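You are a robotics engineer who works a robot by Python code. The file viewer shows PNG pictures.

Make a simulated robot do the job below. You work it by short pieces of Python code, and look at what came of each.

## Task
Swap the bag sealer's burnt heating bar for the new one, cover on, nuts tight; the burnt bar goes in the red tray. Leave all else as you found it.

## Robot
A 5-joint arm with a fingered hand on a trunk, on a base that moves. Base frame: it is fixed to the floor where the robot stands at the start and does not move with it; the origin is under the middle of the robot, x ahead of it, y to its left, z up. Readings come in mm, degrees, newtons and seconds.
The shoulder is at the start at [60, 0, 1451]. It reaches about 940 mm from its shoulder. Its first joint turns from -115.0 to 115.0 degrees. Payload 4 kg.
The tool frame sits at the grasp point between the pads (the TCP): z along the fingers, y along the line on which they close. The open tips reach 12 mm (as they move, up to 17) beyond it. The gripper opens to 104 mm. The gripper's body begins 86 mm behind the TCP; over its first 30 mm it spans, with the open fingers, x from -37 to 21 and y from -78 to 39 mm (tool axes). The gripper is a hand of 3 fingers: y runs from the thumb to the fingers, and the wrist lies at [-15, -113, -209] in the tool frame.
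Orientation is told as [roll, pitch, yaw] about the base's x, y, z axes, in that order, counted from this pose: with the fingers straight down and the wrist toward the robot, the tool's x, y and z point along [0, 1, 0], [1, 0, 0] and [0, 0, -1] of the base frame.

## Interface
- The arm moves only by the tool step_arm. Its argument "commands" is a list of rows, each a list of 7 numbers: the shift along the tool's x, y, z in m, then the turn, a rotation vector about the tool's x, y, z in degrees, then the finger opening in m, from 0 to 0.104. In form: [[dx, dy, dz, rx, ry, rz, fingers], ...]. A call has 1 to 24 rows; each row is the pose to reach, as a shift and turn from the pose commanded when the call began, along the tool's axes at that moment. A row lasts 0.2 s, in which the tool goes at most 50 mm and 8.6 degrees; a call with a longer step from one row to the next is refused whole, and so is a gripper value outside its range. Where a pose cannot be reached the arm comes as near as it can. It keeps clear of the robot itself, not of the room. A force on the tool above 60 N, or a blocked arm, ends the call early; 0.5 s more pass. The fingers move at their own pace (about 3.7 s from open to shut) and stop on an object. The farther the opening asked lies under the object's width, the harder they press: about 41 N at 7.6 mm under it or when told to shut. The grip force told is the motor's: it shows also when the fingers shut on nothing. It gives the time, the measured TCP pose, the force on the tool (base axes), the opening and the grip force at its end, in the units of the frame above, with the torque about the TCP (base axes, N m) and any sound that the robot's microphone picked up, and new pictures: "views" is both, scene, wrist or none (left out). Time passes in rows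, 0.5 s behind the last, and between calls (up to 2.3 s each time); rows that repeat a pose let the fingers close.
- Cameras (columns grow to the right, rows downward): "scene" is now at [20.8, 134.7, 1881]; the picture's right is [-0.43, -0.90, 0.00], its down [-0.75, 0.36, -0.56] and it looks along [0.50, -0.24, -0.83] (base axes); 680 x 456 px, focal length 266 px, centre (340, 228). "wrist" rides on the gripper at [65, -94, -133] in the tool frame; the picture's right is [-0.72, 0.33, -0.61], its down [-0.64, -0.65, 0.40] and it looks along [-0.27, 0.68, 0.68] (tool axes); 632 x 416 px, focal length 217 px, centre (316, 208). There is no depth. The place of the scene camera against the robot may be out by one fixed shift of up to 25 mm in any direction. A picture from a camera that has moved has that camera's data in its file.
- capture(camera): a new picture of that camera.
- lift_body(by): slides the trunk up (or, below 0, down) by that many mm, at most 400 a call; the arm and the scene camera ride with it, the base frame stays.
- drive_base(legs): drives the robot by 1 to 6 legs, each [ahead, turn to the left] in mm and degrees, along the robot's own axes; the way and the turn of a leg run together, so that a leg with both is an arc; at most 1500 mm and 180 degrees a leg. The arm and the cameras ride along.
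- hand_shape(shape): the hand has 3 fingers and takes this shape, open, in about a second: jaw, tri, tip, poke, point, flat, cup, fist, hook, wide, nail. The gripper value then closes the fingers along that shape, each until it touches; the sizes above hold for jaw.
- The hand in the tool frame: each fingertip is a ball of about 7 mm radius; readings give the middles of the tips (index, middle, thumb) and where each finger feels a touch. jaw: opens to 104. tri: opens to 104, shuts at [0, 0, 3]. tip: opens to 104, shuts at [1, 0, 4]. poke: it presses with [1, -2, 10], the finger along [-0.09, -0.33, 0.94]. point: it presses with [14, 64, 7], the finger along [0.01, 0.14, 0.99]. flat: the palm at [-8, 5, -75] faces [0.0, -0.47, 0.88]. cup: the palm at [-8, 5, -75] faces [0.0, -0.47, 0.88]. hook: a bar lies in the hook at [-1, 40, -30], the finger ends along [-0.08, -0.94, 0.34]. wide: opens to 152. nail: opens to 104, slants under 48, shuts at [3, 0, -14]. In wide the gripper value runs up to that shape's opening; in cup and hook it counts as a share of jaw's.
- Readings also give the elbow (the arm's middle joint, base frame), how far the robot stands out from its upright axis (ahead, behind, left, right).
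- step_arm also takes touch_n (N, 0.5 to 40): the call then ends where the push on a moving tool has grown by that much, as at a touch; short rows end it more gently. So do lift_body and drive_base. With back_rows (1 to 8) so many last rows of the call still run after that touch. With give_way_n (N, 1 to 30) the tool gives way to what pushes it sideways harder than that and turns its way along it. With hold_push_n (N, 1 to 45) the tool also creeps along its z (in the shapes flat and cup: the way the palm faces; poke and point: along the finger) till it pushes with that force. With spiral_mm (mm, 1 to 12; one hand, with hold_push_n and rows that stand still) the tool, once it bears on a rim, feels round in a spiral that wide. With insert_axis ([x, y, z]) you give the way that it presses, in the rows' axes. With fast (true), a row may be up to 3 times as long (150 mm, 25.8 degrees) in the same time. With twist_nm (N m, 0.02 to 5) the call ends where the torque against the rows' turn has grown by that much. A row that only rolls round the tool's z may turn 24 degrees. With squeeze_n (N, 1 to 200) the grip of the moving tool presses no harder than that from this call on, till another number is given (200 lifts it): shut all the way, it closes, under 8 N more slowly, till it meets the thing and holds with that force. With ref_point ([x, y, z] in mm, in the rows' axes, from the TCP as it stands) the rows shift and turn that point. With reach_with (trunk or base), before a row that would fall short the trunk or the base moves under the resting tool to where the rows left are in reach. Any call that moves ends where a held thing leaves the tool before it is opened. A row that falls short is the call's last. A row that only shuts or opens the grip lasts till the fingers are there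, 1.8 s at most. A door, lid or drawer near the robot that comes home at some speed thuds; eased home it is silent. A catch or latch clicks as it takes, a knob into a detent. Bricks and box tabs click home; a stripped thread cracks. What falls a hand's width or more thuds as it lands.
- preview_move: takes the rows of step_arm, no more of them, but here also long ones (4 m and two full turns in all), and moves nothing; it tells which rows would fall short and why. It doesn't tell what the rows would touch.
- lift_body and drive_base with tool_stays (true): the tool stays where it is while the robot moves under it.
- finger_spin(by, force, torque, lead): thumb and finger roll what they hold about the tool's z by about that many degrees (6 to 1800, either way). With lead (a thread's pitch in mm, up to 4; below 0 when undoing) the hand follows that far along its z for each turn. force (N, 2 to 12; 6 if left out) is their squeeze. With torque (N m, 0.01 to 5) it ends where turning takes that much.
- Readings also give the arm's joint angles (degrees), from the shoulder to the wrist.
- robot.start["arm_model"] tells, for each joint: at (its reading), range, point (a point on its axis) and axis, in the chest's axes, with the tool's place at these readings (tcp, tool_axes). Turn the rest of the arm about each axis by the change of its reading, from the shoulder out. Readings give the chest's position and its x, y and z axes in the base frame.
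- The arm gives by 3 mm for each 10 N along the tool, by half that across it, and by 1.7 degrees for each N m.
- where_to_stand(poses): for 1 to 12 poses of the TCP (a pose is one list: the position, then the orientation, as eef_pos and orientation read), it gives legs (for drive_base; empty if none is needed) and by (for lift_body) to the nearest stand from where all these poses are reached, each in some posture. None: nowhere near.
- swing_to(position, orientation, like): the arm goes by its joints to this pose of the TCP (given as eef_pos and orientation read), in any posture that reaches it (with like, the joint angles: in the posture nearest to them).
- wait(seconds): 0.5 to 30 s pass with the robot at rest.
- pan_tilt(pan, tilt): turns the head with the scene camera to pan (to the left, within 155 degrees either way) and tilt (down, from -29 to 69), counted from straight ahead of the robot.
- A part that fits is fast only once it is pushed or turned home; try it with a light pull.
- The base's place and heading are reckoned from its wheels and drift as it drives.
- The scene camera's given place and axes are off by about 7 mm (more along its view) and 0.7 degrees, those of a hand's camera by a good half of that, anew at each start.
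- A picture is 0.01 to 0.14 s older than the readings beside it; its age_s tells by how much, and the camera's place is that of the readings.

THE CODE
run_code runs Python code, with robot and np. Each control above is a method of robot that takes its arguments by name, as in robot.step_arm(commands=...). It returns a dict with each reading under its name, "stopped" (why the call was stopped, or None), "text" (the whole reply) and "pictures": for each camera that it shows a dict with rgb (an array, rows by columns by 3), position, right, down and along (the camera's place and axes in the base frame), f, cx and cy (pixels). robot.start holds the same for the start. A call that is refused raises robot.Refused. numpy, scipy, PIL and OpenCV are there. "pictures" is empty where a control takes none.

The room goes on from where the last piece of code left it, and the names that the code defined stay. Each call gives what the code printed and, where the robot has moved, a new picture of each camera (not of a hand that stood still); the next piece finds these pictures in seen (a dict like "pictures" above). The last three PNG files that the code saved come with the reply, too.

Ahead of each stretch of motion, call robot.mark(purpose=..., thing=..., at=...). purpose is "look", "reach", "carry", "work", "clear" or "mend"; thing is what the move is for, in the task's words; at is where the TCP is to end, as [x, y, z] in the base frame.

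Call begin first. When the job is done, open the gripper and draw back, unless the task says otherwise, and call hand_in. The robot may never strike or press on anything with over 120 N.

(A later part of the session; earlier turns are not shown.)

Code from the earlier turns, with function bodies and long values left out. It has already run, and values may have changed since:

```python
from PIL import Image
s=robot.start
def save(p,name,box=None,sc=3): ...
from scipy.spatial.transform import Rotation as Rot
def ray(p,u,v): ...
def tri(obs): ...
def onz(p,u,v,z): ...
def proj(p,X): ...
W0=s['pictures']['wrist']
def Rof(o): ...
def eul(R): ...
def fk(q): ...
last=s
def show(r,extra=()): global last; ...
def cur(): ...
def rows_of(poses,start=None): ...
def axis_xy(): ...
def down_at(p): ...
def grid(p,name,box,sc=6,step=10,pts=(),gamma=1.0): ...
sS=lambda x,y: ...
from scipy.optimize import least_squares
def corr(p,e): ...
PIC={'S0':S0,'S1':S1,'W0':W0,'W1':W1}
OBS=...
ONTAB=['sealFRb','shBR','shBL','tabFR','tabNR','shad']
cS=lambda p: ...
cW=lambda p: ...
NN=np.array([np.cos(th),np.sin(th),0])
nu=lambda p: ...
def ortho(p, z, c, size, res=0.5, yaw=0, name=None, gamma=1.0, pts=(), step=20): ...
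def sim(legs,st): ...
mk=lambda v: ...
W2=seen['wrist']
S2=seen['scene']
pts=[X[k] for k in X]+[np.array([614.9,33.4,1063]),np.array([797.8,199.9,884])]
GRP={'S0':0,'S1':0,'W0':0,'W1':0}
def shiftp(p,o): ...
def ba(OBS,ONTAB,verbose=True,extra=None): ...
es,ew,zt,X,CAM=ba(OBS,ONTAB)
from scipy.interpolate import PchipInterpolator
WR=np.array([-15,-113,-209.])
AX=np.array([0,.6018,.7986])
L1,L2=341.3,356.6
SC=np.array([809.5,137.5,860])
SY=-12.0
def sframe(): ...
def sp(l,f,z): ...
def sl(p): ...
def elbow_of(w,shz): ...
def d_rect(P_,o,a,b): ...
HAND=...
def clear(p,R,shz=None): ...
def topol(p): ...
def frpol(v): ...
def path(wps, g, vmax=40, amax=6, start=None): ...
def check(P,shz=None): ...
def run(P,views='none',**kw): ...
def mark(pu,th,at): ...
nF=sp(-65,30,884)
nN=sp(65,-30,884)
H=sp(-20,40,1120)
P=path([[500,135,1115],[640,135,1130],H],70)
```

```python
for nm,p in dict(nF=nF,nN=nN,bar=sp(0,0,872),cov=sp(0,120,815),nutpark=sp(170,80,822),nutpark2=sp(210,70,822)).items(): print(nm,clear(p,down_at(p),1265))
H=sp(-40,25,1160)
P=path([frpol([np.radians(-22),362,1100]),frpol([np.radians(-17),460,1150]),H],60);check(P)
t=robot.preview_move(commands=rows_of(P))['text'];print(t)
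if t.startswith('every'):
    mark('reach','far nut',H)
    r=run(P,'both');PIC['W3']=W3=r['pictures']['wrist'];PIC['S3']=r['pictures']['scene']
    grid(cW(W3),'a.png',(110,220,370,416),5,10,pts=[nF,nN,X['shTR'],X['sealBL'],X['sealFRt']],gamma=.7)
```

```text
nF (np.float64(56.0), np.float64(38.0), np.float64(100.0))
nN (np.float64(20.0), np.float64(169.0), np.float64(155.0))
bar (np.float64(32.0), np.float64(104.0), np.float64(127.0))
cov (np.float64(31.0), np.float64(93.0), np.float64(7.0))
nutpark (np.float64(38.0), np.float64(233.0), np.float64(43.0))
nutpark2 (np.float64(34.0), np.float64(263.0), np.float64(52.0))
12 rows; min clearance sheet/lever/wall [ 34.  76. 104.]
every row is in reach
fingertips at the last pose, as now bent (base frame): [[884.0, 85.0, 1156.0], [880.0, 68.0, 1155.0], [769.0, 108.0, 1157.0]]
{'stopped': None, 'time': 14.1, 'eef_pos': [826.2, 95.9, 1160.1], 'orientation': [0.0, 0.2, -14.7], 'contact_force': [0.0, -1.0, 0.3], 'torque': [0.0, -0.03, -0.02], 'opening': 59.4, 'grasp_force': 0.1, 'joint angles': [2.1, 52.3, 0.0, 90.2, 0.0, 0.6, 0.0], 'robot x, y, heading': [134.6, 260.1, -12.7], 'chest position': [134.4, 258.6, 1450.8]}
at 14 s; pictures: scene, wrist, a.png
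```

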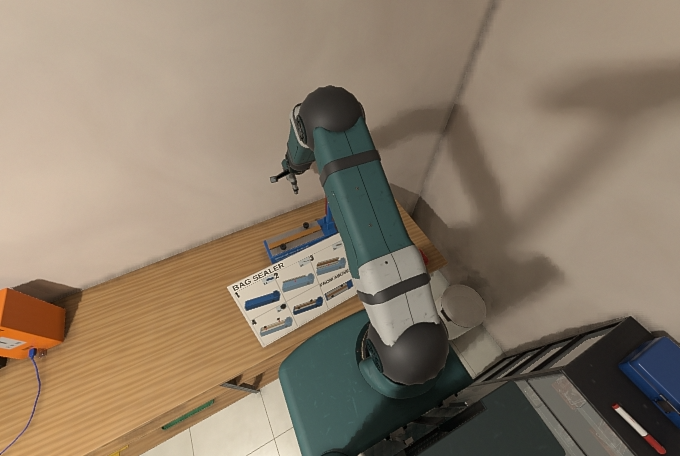

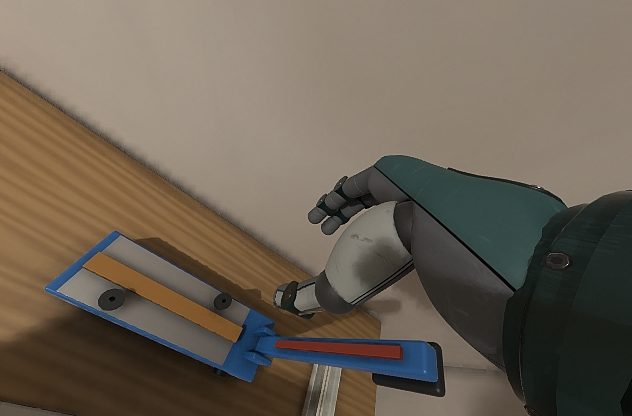

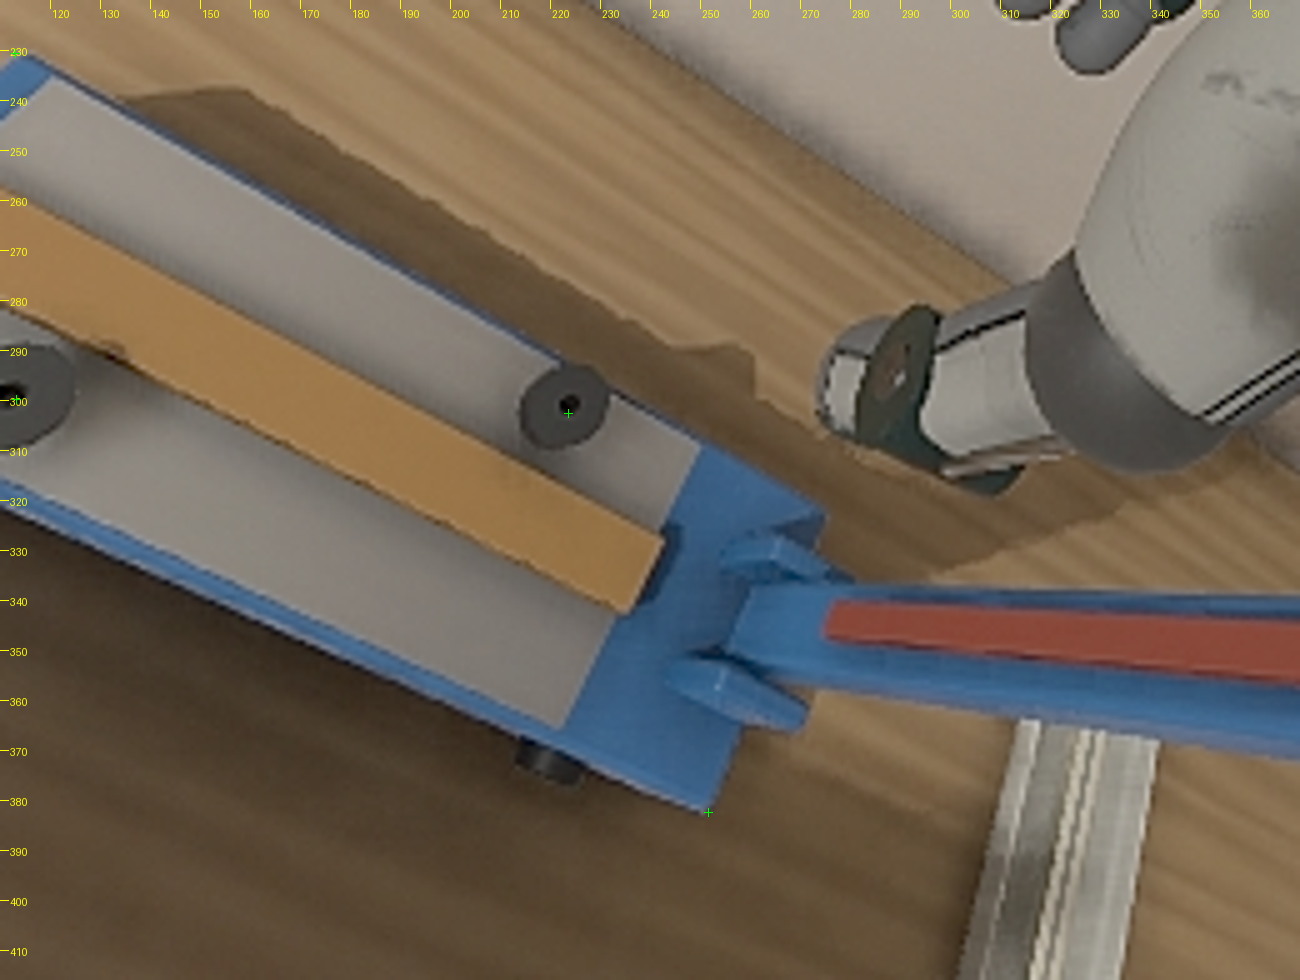

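```python
mark('reach','far nut',H-[0,0,185])
r=show(robot.hand_shape(shape='tip'),['fingertips'])
r=show(robot.lift_body(by=-185))
def snap(name,cam='wrist',n=3):
    c=[robot.capture(camera=cam)['pictures'][cam] for _ in range(n)]
    p=dict(c[-1]);p['rgb']=np.mean([a['rgb'] for a in c],0).round().astype('uint8');p['pose']=cur();p['q']=last['joint angles'];p['chest']=last['chest position'];p['tips']=last.get('fingertips');PIC[name]=p;return p
W4=snap('W4');S4=snap('S4','scene')
grid(cW(W4),'a.png',(100,160,240,280),9,10,pts=[nF,nN,X['sealBL']],gamma=.7)
grid(cW(W4),'b.png',(250,240,390,380),8,10,pts=[nF,nN,X['sealFRt']],gamma=.7)
grid(cW(W3),'c.png',(30,220,150,330),10,10,gamma=.7)
```

```text
{'stopped': None, 'time': 15.0, 'eef_pos': [826.0, 95.8, 1159.6], 'orientation': [0.0, 0.2, -14.7], 'contact_force': [-0.3, 0.3, -0.2], 'torque': [0.0, 0.01, 0.0], 'opening': 102.4, 'grasp_force': 0.1, 'joint angles': [2.1, 52.4, 0.0, 90.3, 0.0, 0.5, 0.0], 'robot x, y, heading': [134.6, 260.1, -12.7], 'chest position': [134.4, 258.7, 1450.8], 'fingertips': [[-0.4, 57.8, 2.8], [-8.8, -4.1, -42.3], [0.3, -59.2, 2.8]]}
{'stopped': None, 'time': 17.9, 'eef_pos': [826.1, 94.9, 976.2], 'orientation': [0.0, 0.2, -14.7], 'contact_force': [0.2, 0.6, -0.1], 'torque': [0.03, 0.02, -0.02], 'opening': 103.2, 'grasp_force': 0.1, 'joint angles': [2.0, 52.4, 0.0, 90.3, 0.0, 0.5, 0.0], 'robot x, y, heading': [134.6, 260.1, -12.7], 'chest position': [135.9, 259.0, 1267.1]}
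at 18 s; pictures: scene, wrist, a.png, b.png, c.png
```

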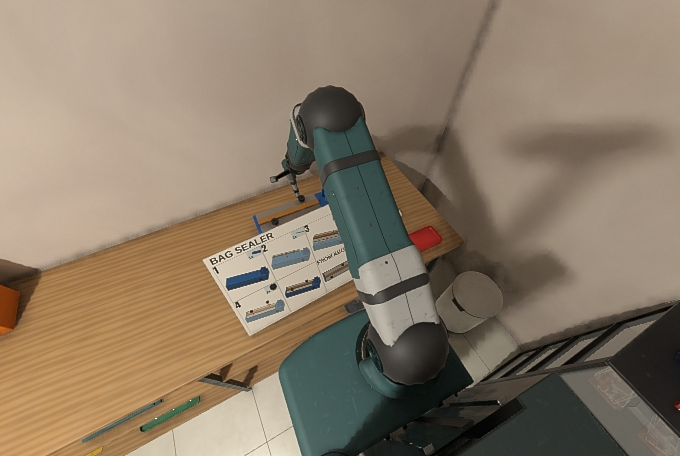

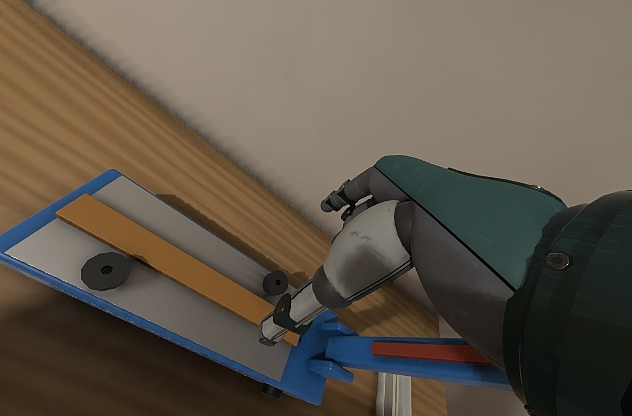

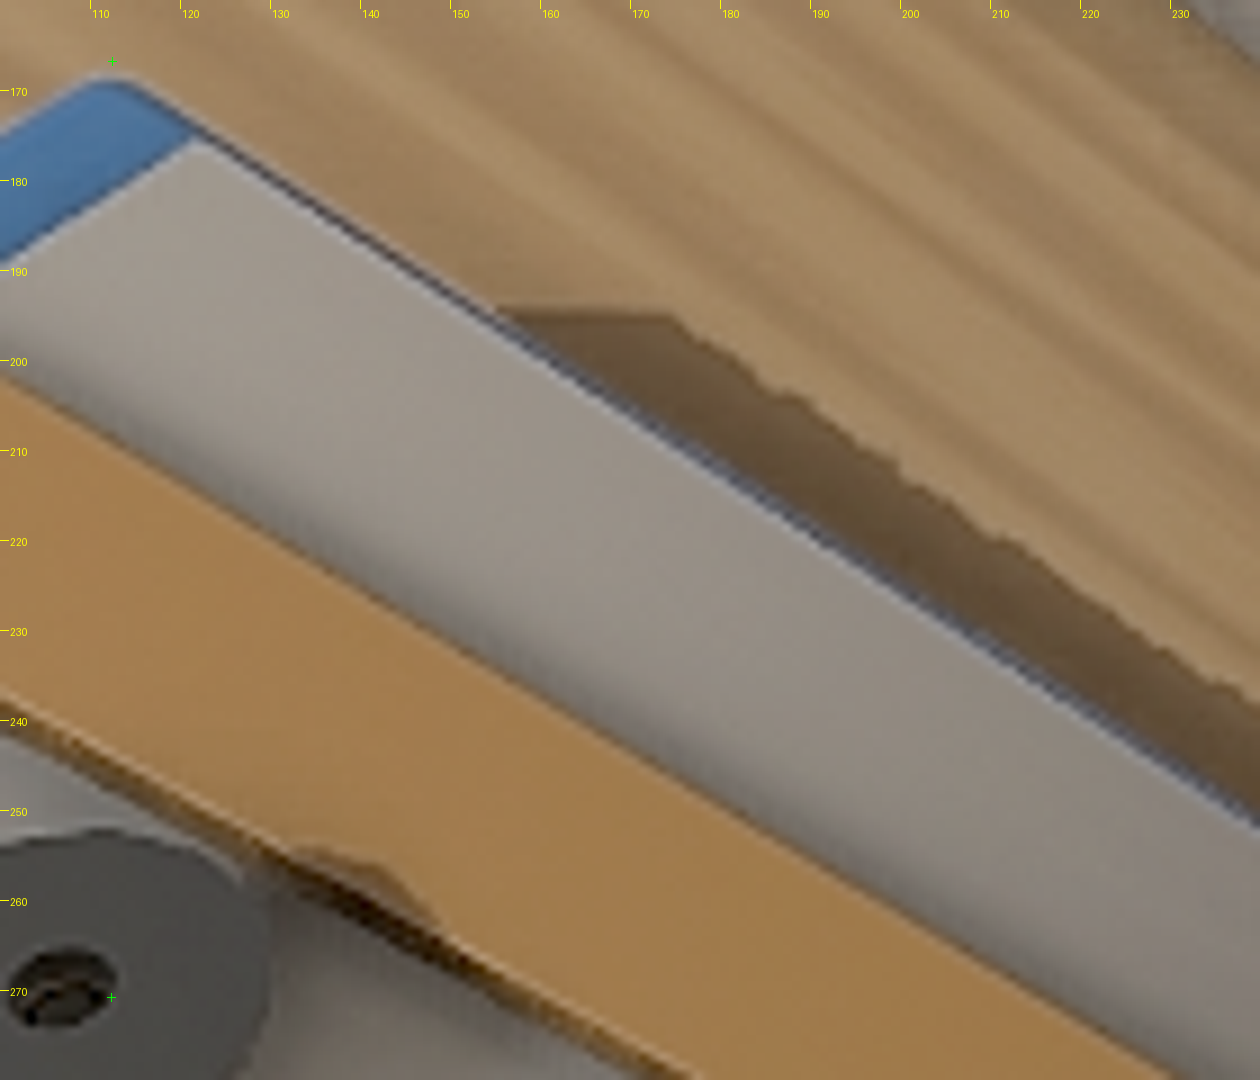

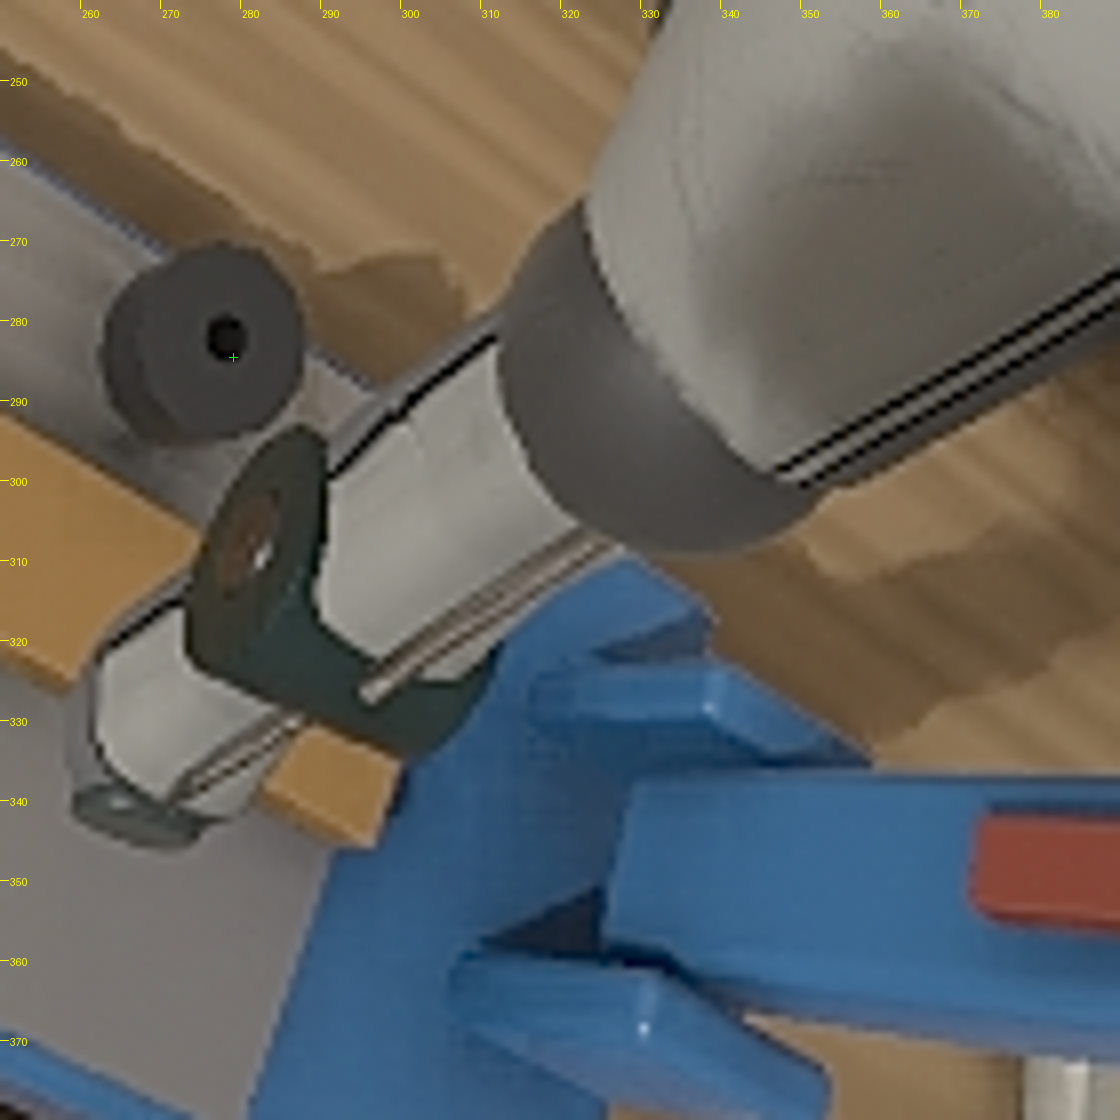

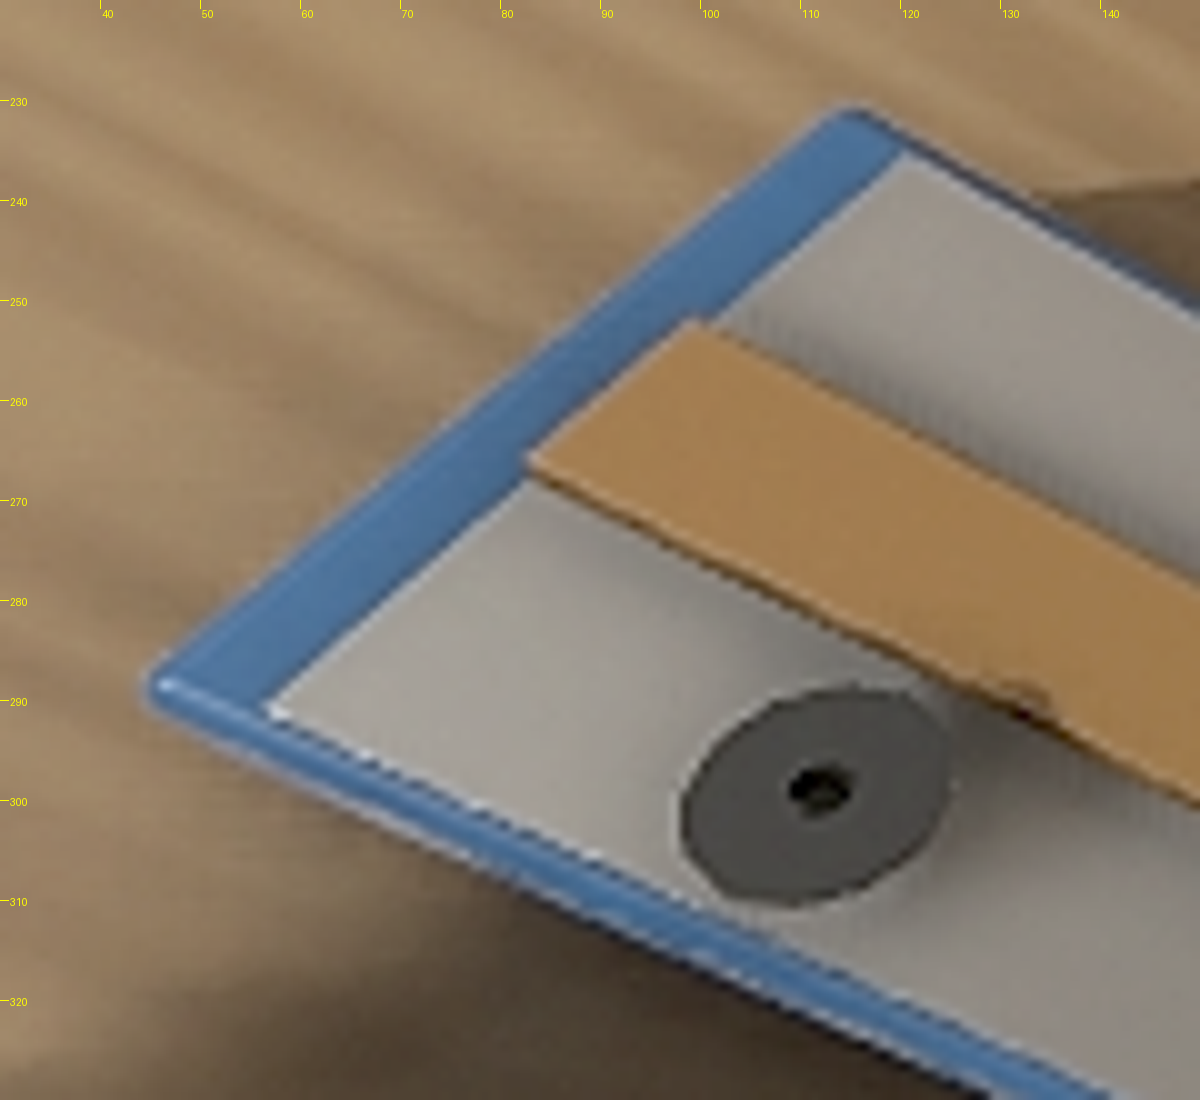

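```python
grid(cW(W4),'c.png',(0,180,140,300),9,10,gamma=.7)
T=nF+[2,0,38];mark('reach','far nut',T)
r=run(path([T],44,vmax=14))
W5=snap('W5');print(last['fingertips'])
grid(cW(W5),'a.png',(10,130,190,280),7,10,pts=[nF,nN,X['sealBL']],gamma=.7)
grid(cW(W5),'b.png',(220,200,380,400),6,10,pts=[nF,nN,X['sealFRt']]+[cur()[0]+cur()[1]@np.array(t) for t in last['fingertips']],gamma=.7)
```

```text
{'stopped': None, 'time': 19.5, 'eef_pos': [826.8, 68.3, 919.9], 'orientation': [-0.1, 0.0, -17.0], 'contact_force': [-0.2, -0.7, -0.3], 'torque': [0.01, 0.0, 0.0], 'opening': 36.7, 'grasp_force': 0.1, 'joint angles': [4.3, 60.3, 0.0, 85.5, 0.0, -2.8, 0.0], 'robot x, y, heading': [134.6, 260.1, -12.7], 'chest position': [135.9, 259.1, 1267.1]}
[[0.0, 24.0, 3.6], [-9.3, -3.3, -48.1], [-0.3, -25.6, 2.0]]
at 20 s; pictures: scene, wrist, c.png, a.png, b.png
```

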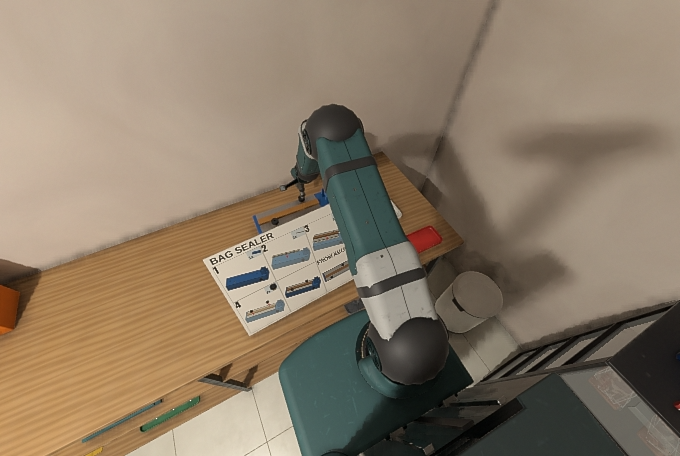

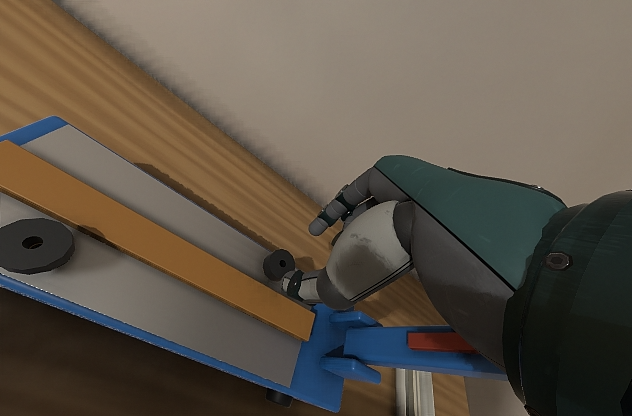

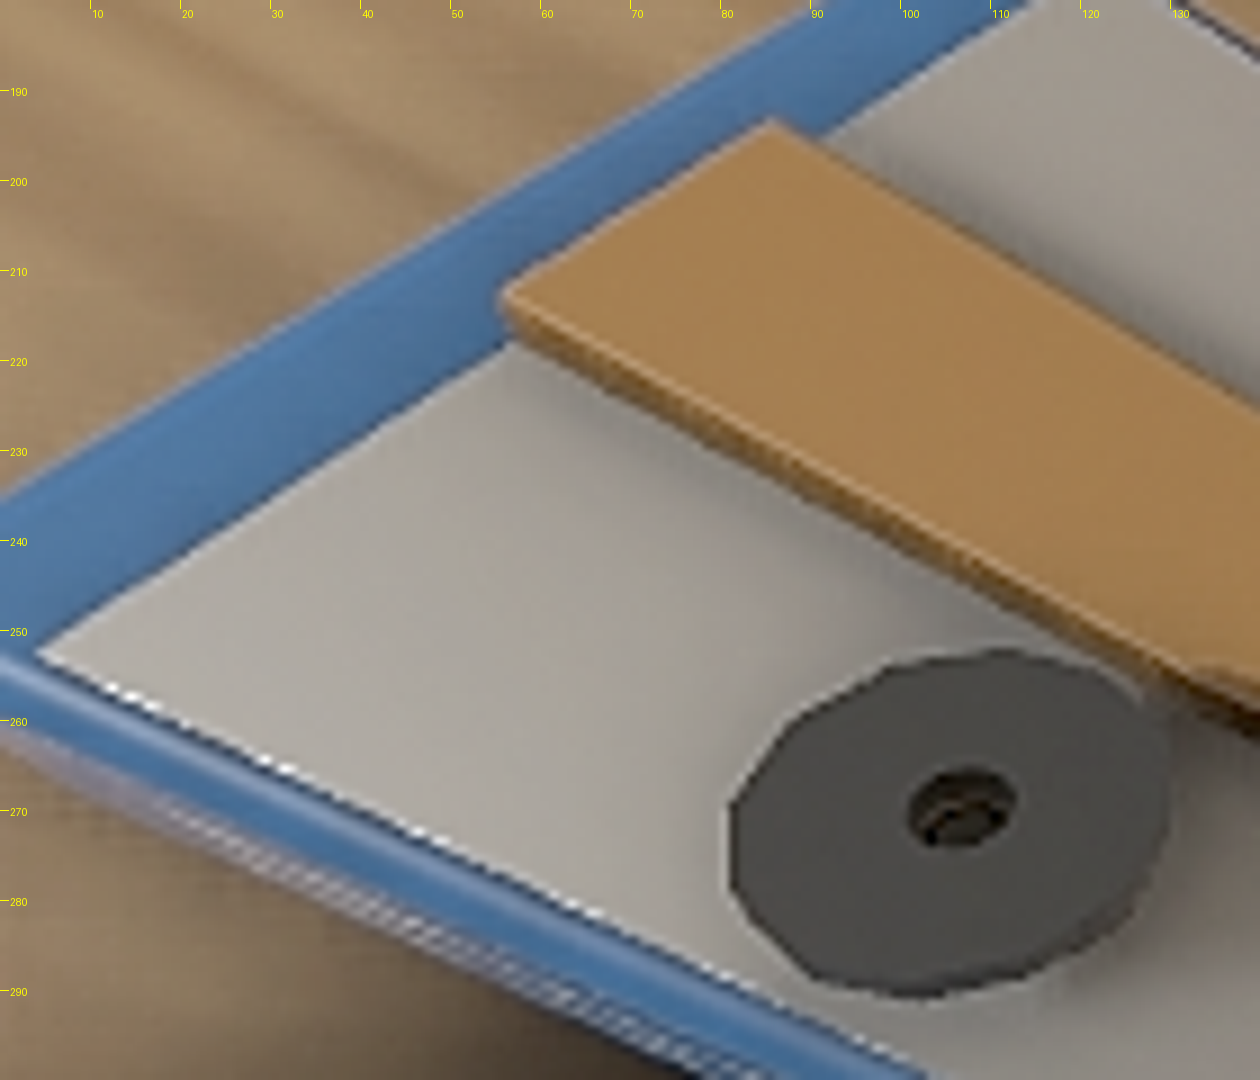

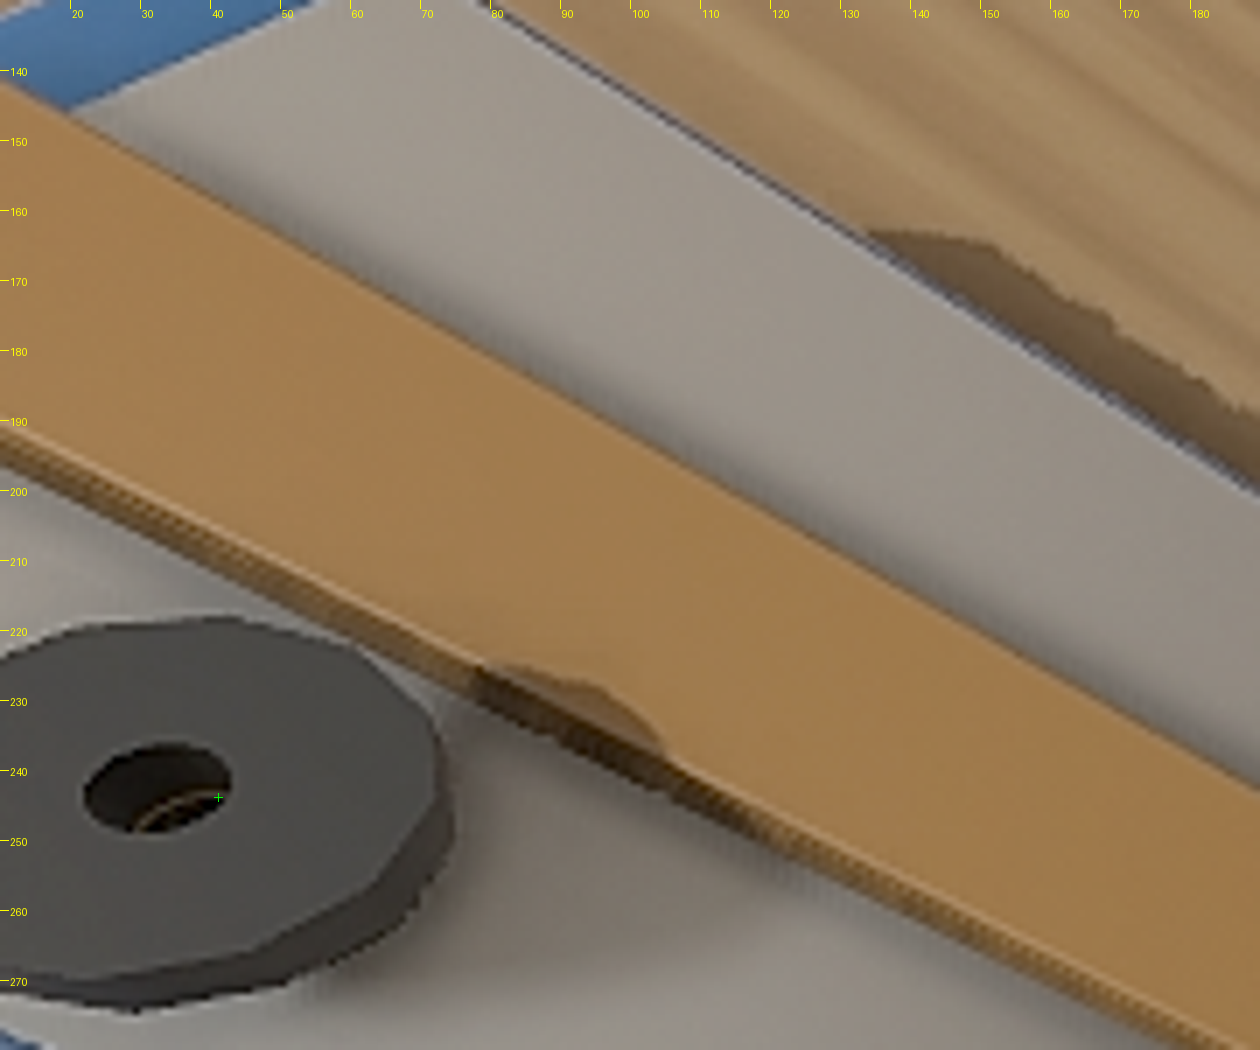

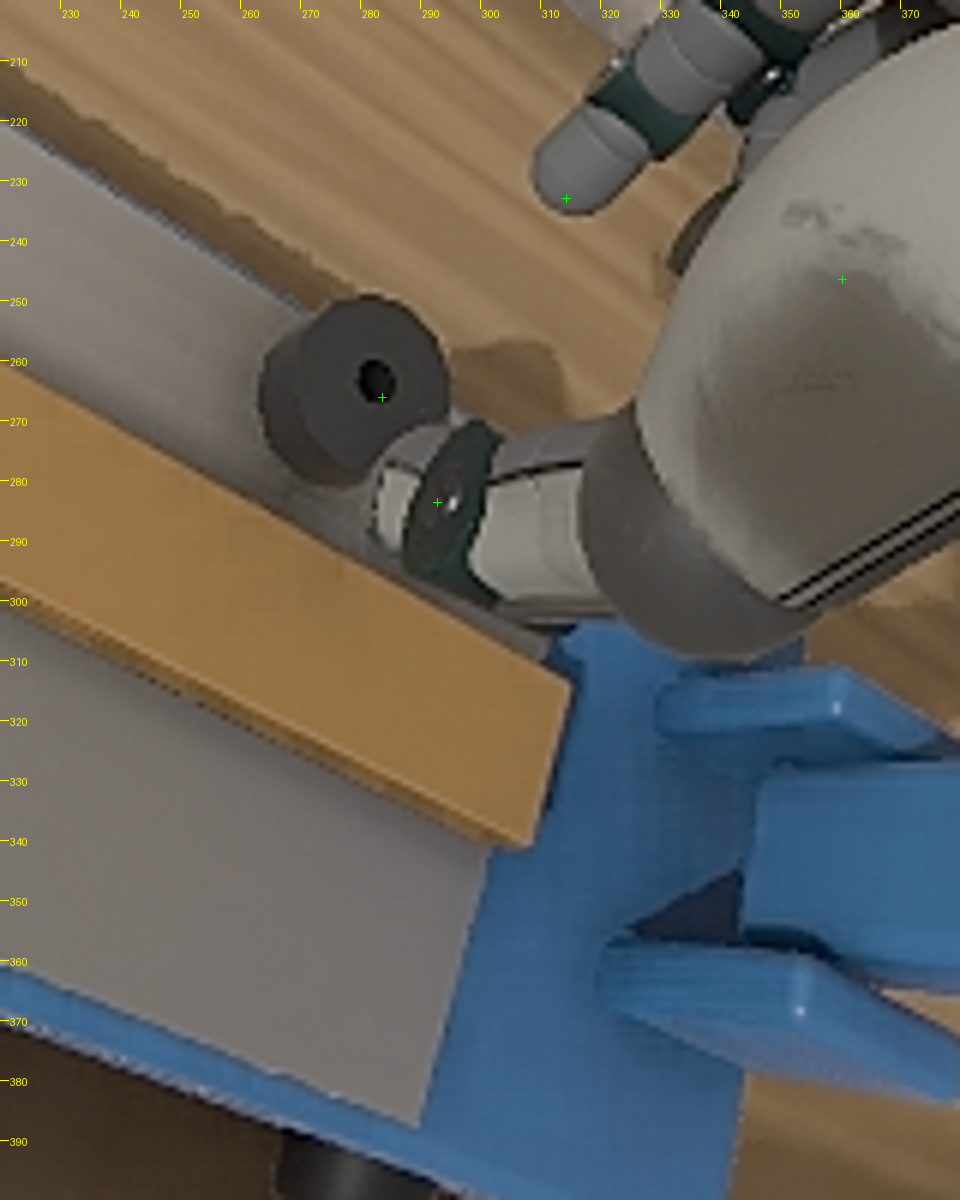

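```python
c=robot.capture(camera='wrist');print(c.keys(),c['text'])
print({k:v for k,v in c['pictures']['wrist'].items() if k!='rgb'})
for k in ('W4','W5'):
    p,R=PIC[k]['pose'];print(k,(R.T@(PIC[k]['position']-p)).round(2),(R.T@PIC[k]['right']).round(4),(R.T@PIC[k]['along']).round(4))
R=Rof(s['orientation']);print((R.T@(W0['position']-s['eef_pos'])).round(2),(R.T@W0['right']).round(4),(R.T@W0['along']).round(4))
ims=[]
for k,b in (('W1',(305,185,355,235)),('W3',(300,195,350,245)),('W4',(305,185,355,235)),('W5',(300,200,350,250))):
    grid(PIC[k],'t.png',b,12,5,gamma=.7);ims.append(np.array(Image.open('t.png')))
Image.fromarray(np.vstack([np.hstack(ims[:2]),np.hstack(ims[2:])])).save('a.png')
grid(W5,'b.png',(0,105,100,165),10,10,gamma=.7)
grid(W4,'c.png',(250,350,350,410),10,10,gamma=.7)
```

```text
dict_keys(['stopped', 'text', 'taken', 'pictures']) taken
{'position': array([ 755.7,  158.8, 1053.1]), 'right': array([ 0.101 , -0.7834,  0.6133]), 'down': array([-0.8109, -0.4219, -0.4054]), 'along': array([ 0.5764, -0.4564, -0.6779]), 'f': 217.2, 'cx': 316.0, 'cy': 208.0, 'age_s': 0.04}
W4 [  66.73  -94.47 -132.17] [-0.7194  0.3265 -0.6131] [-0.2685  0.6835  0.6788]
W5 [  65.53  -94.45 -133.31] [-0.7207  0.3256 -0.612 ] [-0.2668  0.6847  0.6784]
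[  64.28  -95.45 -133.14] [-0.7186  0.3273 -0.6136] [-0.2682  0.6837  0.6788]
at 20 s; pictures: a.png, b.png, c.png
```

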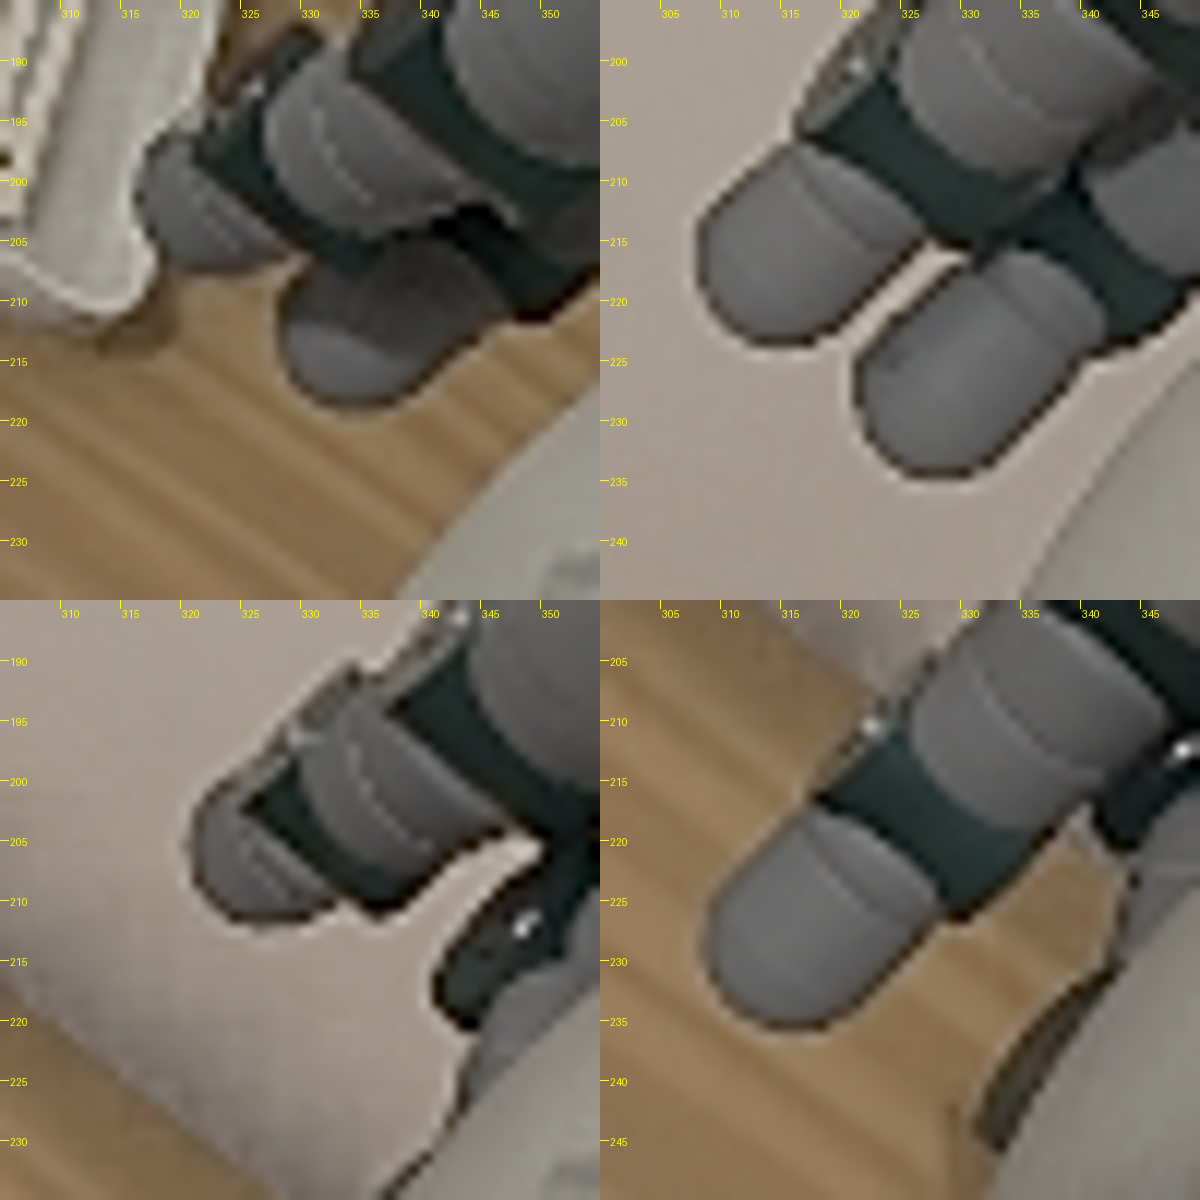

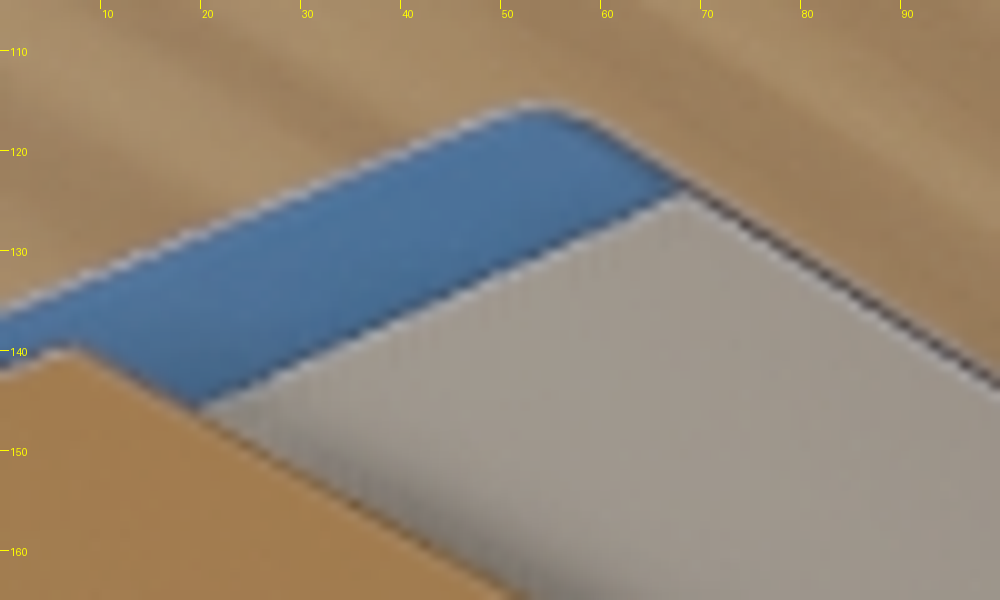

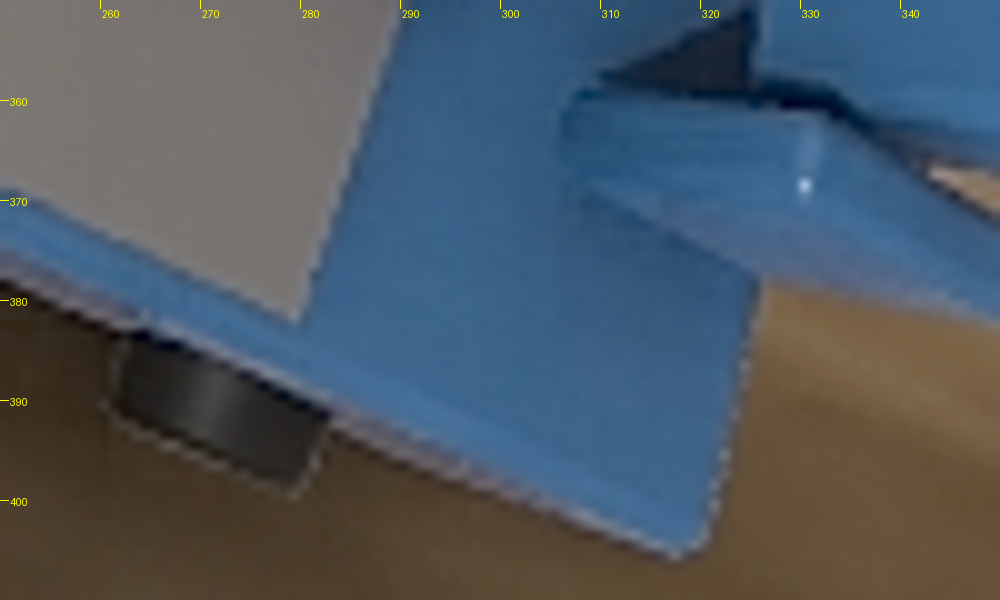

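```python
MC=np.array([[-0.7195,0.3265,-0.6130],[0,0,0],[-0.2678,0.684,0.6786]]);MC[1]=np.cross(MC[2],MC[0]);U_,_,V_=np.linalg.svd(MC);MC=U_@V_
CP=np.array([65.2,-94.4,-133.0])
TOOLCAM=dict(position=CP,right=MC[0],down=MC[1],along=MC[2],f=217.2,cx=316.,cy=208.)
def tcp_of(p):
    M=np.array([p['right'],p['down'],p['along']]).T;R=M@MC;U_,_,V_=np.linalg.svd(R);R=U_@V_
    return np.array(p['position'])-R@CP,R
OBS['nutF']=[('W3',223.9,300.7),('W4',278.4,282.0),('W5',282.7,263.5),('W1',231.7,37.3)]
OBS['nutN']=[('W3',111.9,298.9),('W4',107.0,269.7),('W5',32.7,242.5)]
OBS['cBL']=[('W3',120.5,234.8),('W4',121.8,175.0),('W5',68.3,124.1)]
OBS['cFL']=[('W3',56.2,290.8),('W4',3.8,252.4)]
OBS['cFR']=[('W3',222.7,365.7),('W4',279.7,382.5),('W5',289.7,388.0)]
OBS['rBL']=[('W3',99.2,251.4),('W4',85.7,192.7),('W5',7.2,139.2)]
OBS['rFL']=[('W3',82.3,266.0),('W4',55.0,212.6)]
OBS['rBR']=[('W3',243.0,328.0),('W4',300.3,335.3),('W5',315.5,314.0)]
OBS['rFR']=[('W3',235.6,342.9),('W4',296.8,346.0),('W5',308.4,341.0)]
OBS['rBR']=[OBS['rBR'][0],OBS['rBR'][2]]
TIPS=[([5.9,57.8,2.6],322.3,201.3),([-11.2,58.9,4.1],334.5,212.5),([-.4,58.2,2.8],327,205.8),([0,28,3.6],316,228.7)]
def extra(X,ew):
    c=corr(TOOLCAM,ew);r=[]
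    for P_,u,v in TIPS: r+=list((proj(c,P_)-[u,v])/1.0)
    for a,b in (('nutF','nutN'),('cBL','cFL'),('cBL','cFR'),('rBL','rFL'),('rBL','rBR'),('rBR','rFR')): r.append((X[a][2]-X[b][2])/.3)
    return r
es,ew,zt,X,CAM=ba(OBS,ONTAB,extra=extra);print(np.round(extra(X,ew),1))
for k in ('nutF','nutN','cBL','cFL','cFR','rBL','rFL','rBR','rFR'): print(k,sl(X[k]))
for k in ('W3','W4','W5'): p,R=tcp_of(PIC[k]);print(p.round(1),eul(R).round(2))
```

```text
es [ 6.06 -1.99 17.56  0.38  0.08 -0.45] ew [ 3.83 -0.01  4.08  0.07 -0.2  -0.11] +- [0.54 0.54 1.38 0.09 0.09 0.09] zt 797.0 odo [-8.95  8.51 -0.24] cost 36.3
sealFRb [727.3 -32.2 797.3] max res (0.6, 'W0')
holeN [ 578.3 -206.   808.3] max res (0.5, 'S0')
holeF [ 784.9 -241.6  808.5] max res (0.3, 'W2')
shBR [455.1  60.4 800.7] max res (0.4, 'W1')
shBL [511.7 479.7 796.8] max res (0.3, 'S1')
shTL [ 663.3  459.3 1060.6] max res (0.2, 'S2')
tabFR [ 903.5 -455.1  796.5] max res (1.2, 'S0')
tabNR [ 318.1 -348.8  795.9] max res (0.7, 'S0')
nutF [827.7  68.  881.1] max res (0.4, 'W5')
pnut [557.2 343.2 910.1] max res (0.1, 'S2')
px1 [562.4 328.1 920.2] max res (0.1, 'S2')
px2 [540.8 193.4 924.6] max res (0.4, 'S2')
pn1 [495.6 167.2 849.8] max res (0.3, 'W2')
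pn2 [500.7 116.4 869.9] max res (0.3, 'S1')
shad [741.1 -89.6 796.6] max res (1.8, 'W1')
redh [444.5 -64.5 469.7] max res (0.3, 'W1')
shTR [ 605.5   39.2 1061.4] max res (0.3, 'S2')
nutN [793.2 209.9 881. ] max res (0.3, 'W4')
sealBL [885.2 260.7 856.6] max res (0.0, 'S2')
sealFRt [724.3 -30.9 855.3] max res (0.9, 'S2')
cBL [881.1 250.4 858.3] max res (0.6, 'W4')
cFL [789.9 269.6 858.3] max res (1.1, 'W3')
cFR [739.4  27.5 858.3] max res (0.8, 'W4')
rBL [847.  256.9 869.2] max res (1.0, 'W4')
rFL [823.4 262.  869.2] max res (0.6, 'W3')
rBR [796.3  16.6 869.2] max res (0.1, 'W5')
rFR [773.1  21.7 869.2] max res (0.4, 'W5')
[ 0.1  0.3 -0.4  0.3  0.1 -0.1 -0.1 -0.7  0.  -0.1  0.  -0.1 -0.1 -0.1]
nutF [-64.2  32.2 881.1]
nutN [ 67.4 -31.  881. ]
cBL [125.3  46.6 858.3]
cFL [125.1 -46.6 858.3]
cFR [-122.2  -45.7  858.3]
rBL [124.6  11.8 869.2]
rFL [124.7 -12.3 869.2]
rBR [-121.    12.2  869.2]
rFR [-120.8  -11.5  869.2]
[ 827.3   95.3 1160.5] [ -0.14   0.22 -14.8 ]
[826.3  96.3 975.4] [ -0.03   0.23 -14.73]
[827.   68.8 920.2] [  0.    -0.06 -17.02]
at 20 s; pictures: none, as the robot has not moved
```

```python
SC=np.r_[((X['nutF']+X['nutN'])/2)[:2],857];SY=-11.9
NF=X['nutF'].copy();NNr=X['nutN'].copy()
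def cur():
    return np.array(last['eef_pos'],float),Rof(last['orientation'])
T=np.r_[NF[:2],880.0];mark('reach','far nut',T)
r=run(path([T],40,vmax=10),touch_n=4)
W6=snap('W6');print(last['fingertips'],tcp_of(W6)[0])
grid(cW(W6),'a.png',(260,200,360,300),9,10,pts=[NF]+[cur()[0]+cur()[1]@np.array(t) for t in last['fingertips']],gamma=.6)
```

```text
{'stopped': "stopped in row 6: the force on the tool changed by as much as was asked; the commanded pose now lies on the row's line, as far along as the tool got", 'time': 22.0, 'eef_pos': [828.3, 67.9, 884.8], 'orientation': [-0.1, 0.0, -17.0], 'contact_force': [-0.7, -0.6, 1.1], 'torque': [0.03, 0.03, 0.04], 'opening': 40.5, 'grasp_force': 0.2, 'joint angles': [4.3, 65.3, 0.0, 82.4, 0.0, -4.7, 0.0], 'robot x, y, heading': [134.6, 260.1, -12.7], 'chest position': [135.7, 259.1, 1267.0]}
[[0.3, 28.3, 4.5], [-9.0, -3.8, -47.2], [0.0, -27.9, 2.3]] [828.67749258  67.79323437 884.33323409]
at 22 s; pictures: scene, wrist, a.png
```

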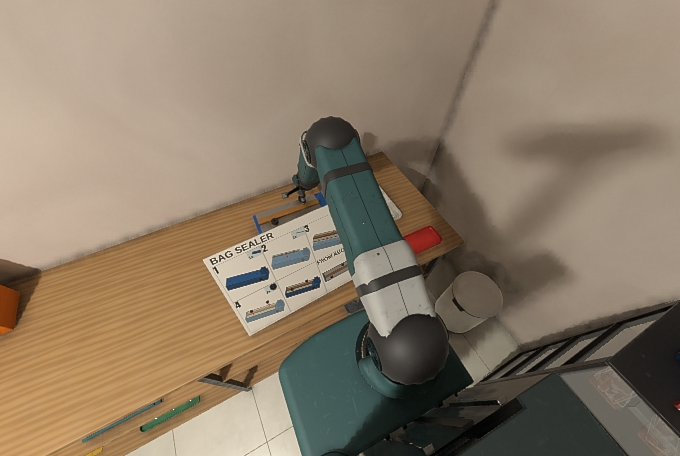

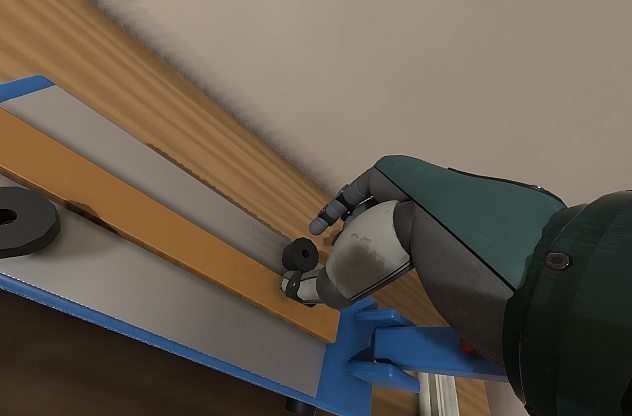

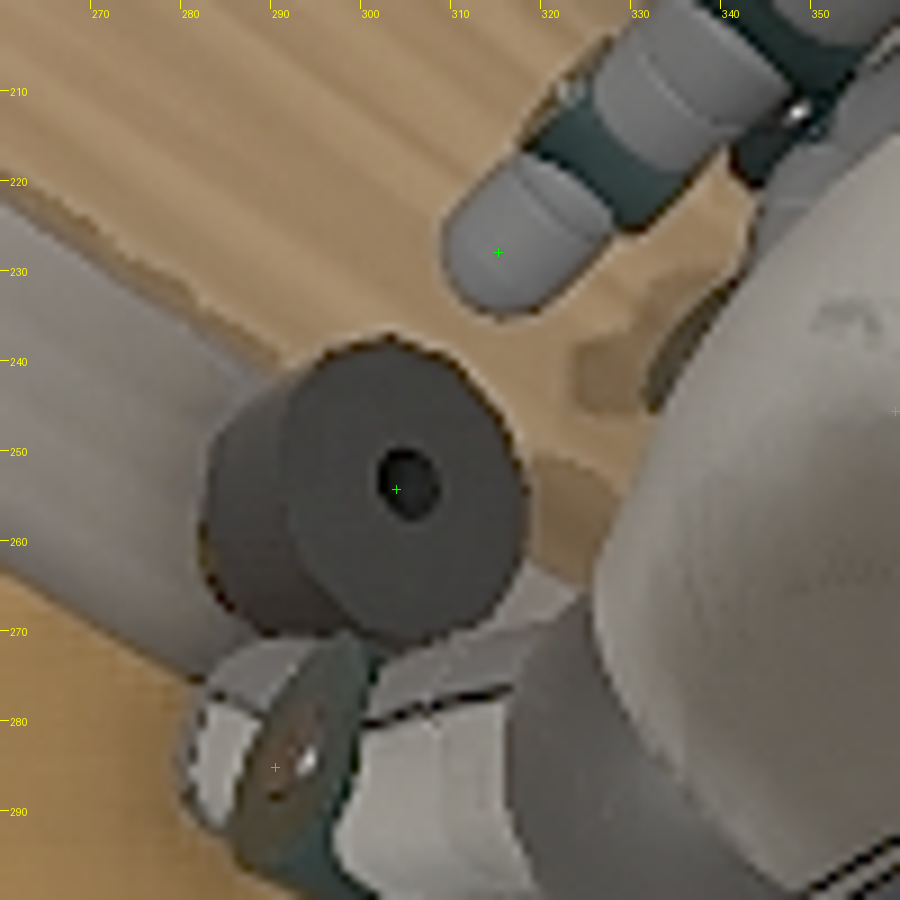

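```python
print(last['text'])
grid(cW(W6),'a.png',(0,70,100,260),6,10,pts=[X[k] for k in ('nutN','cBL','rBL')],gamma=.7)
grid(cW(W6),'b.png',(280,295,380,410),9,10,pts=[X[k] for k in ('rBR','rFR','cFR')],gamma=.7)
```

```text
time: 22.0
eef_pos: [828.3, 67.9, 884.8]
orientation: [-0.1, 0.0, -17.0]
contact_force: [-0.7, -0.6, 1.1]
torque: [0.03, 0.03, 0.04]
opening: 40.5
grasp_force: 0.2
shape: tip
fingertips: [[0.3, 28.3, 4.5], [-9.0, -3.8, -47.2], [0.0, -27.9, 2.3]]
touch: [-, -, [4.6, -30.8, 11.6]]
joint angles: [4.3, 65.3, 0.0, 82.4, 0.0, -4.7, 0.0]
elbow: [505.8, 152.5, 1374.4]
joints allow a turn about the tool's z of: [0.0, 0.0]
trunk travel left (down, up): [-779.0, 211.0]
robot x, y, heading: [134.6, 260.1, -12.7]
stands out: [769.0, 286.0, 326.0, 326.0]
chest position: [135.7, 259.1, 1267.0]
chest axes: [[0.9757, -0.2192, 0.0001], [0.2192, 0.9757, -0.0001], [-0.0001, 0.0001, 1.0]]
head pan, tilt: [-25.4, 56.1]
stopped in row 6: the force on the tool changed by as much as was asked; the commanded pose now lies on the row's line, as far along as the tool got
at 22 s; pictures: a.png, b.png
```

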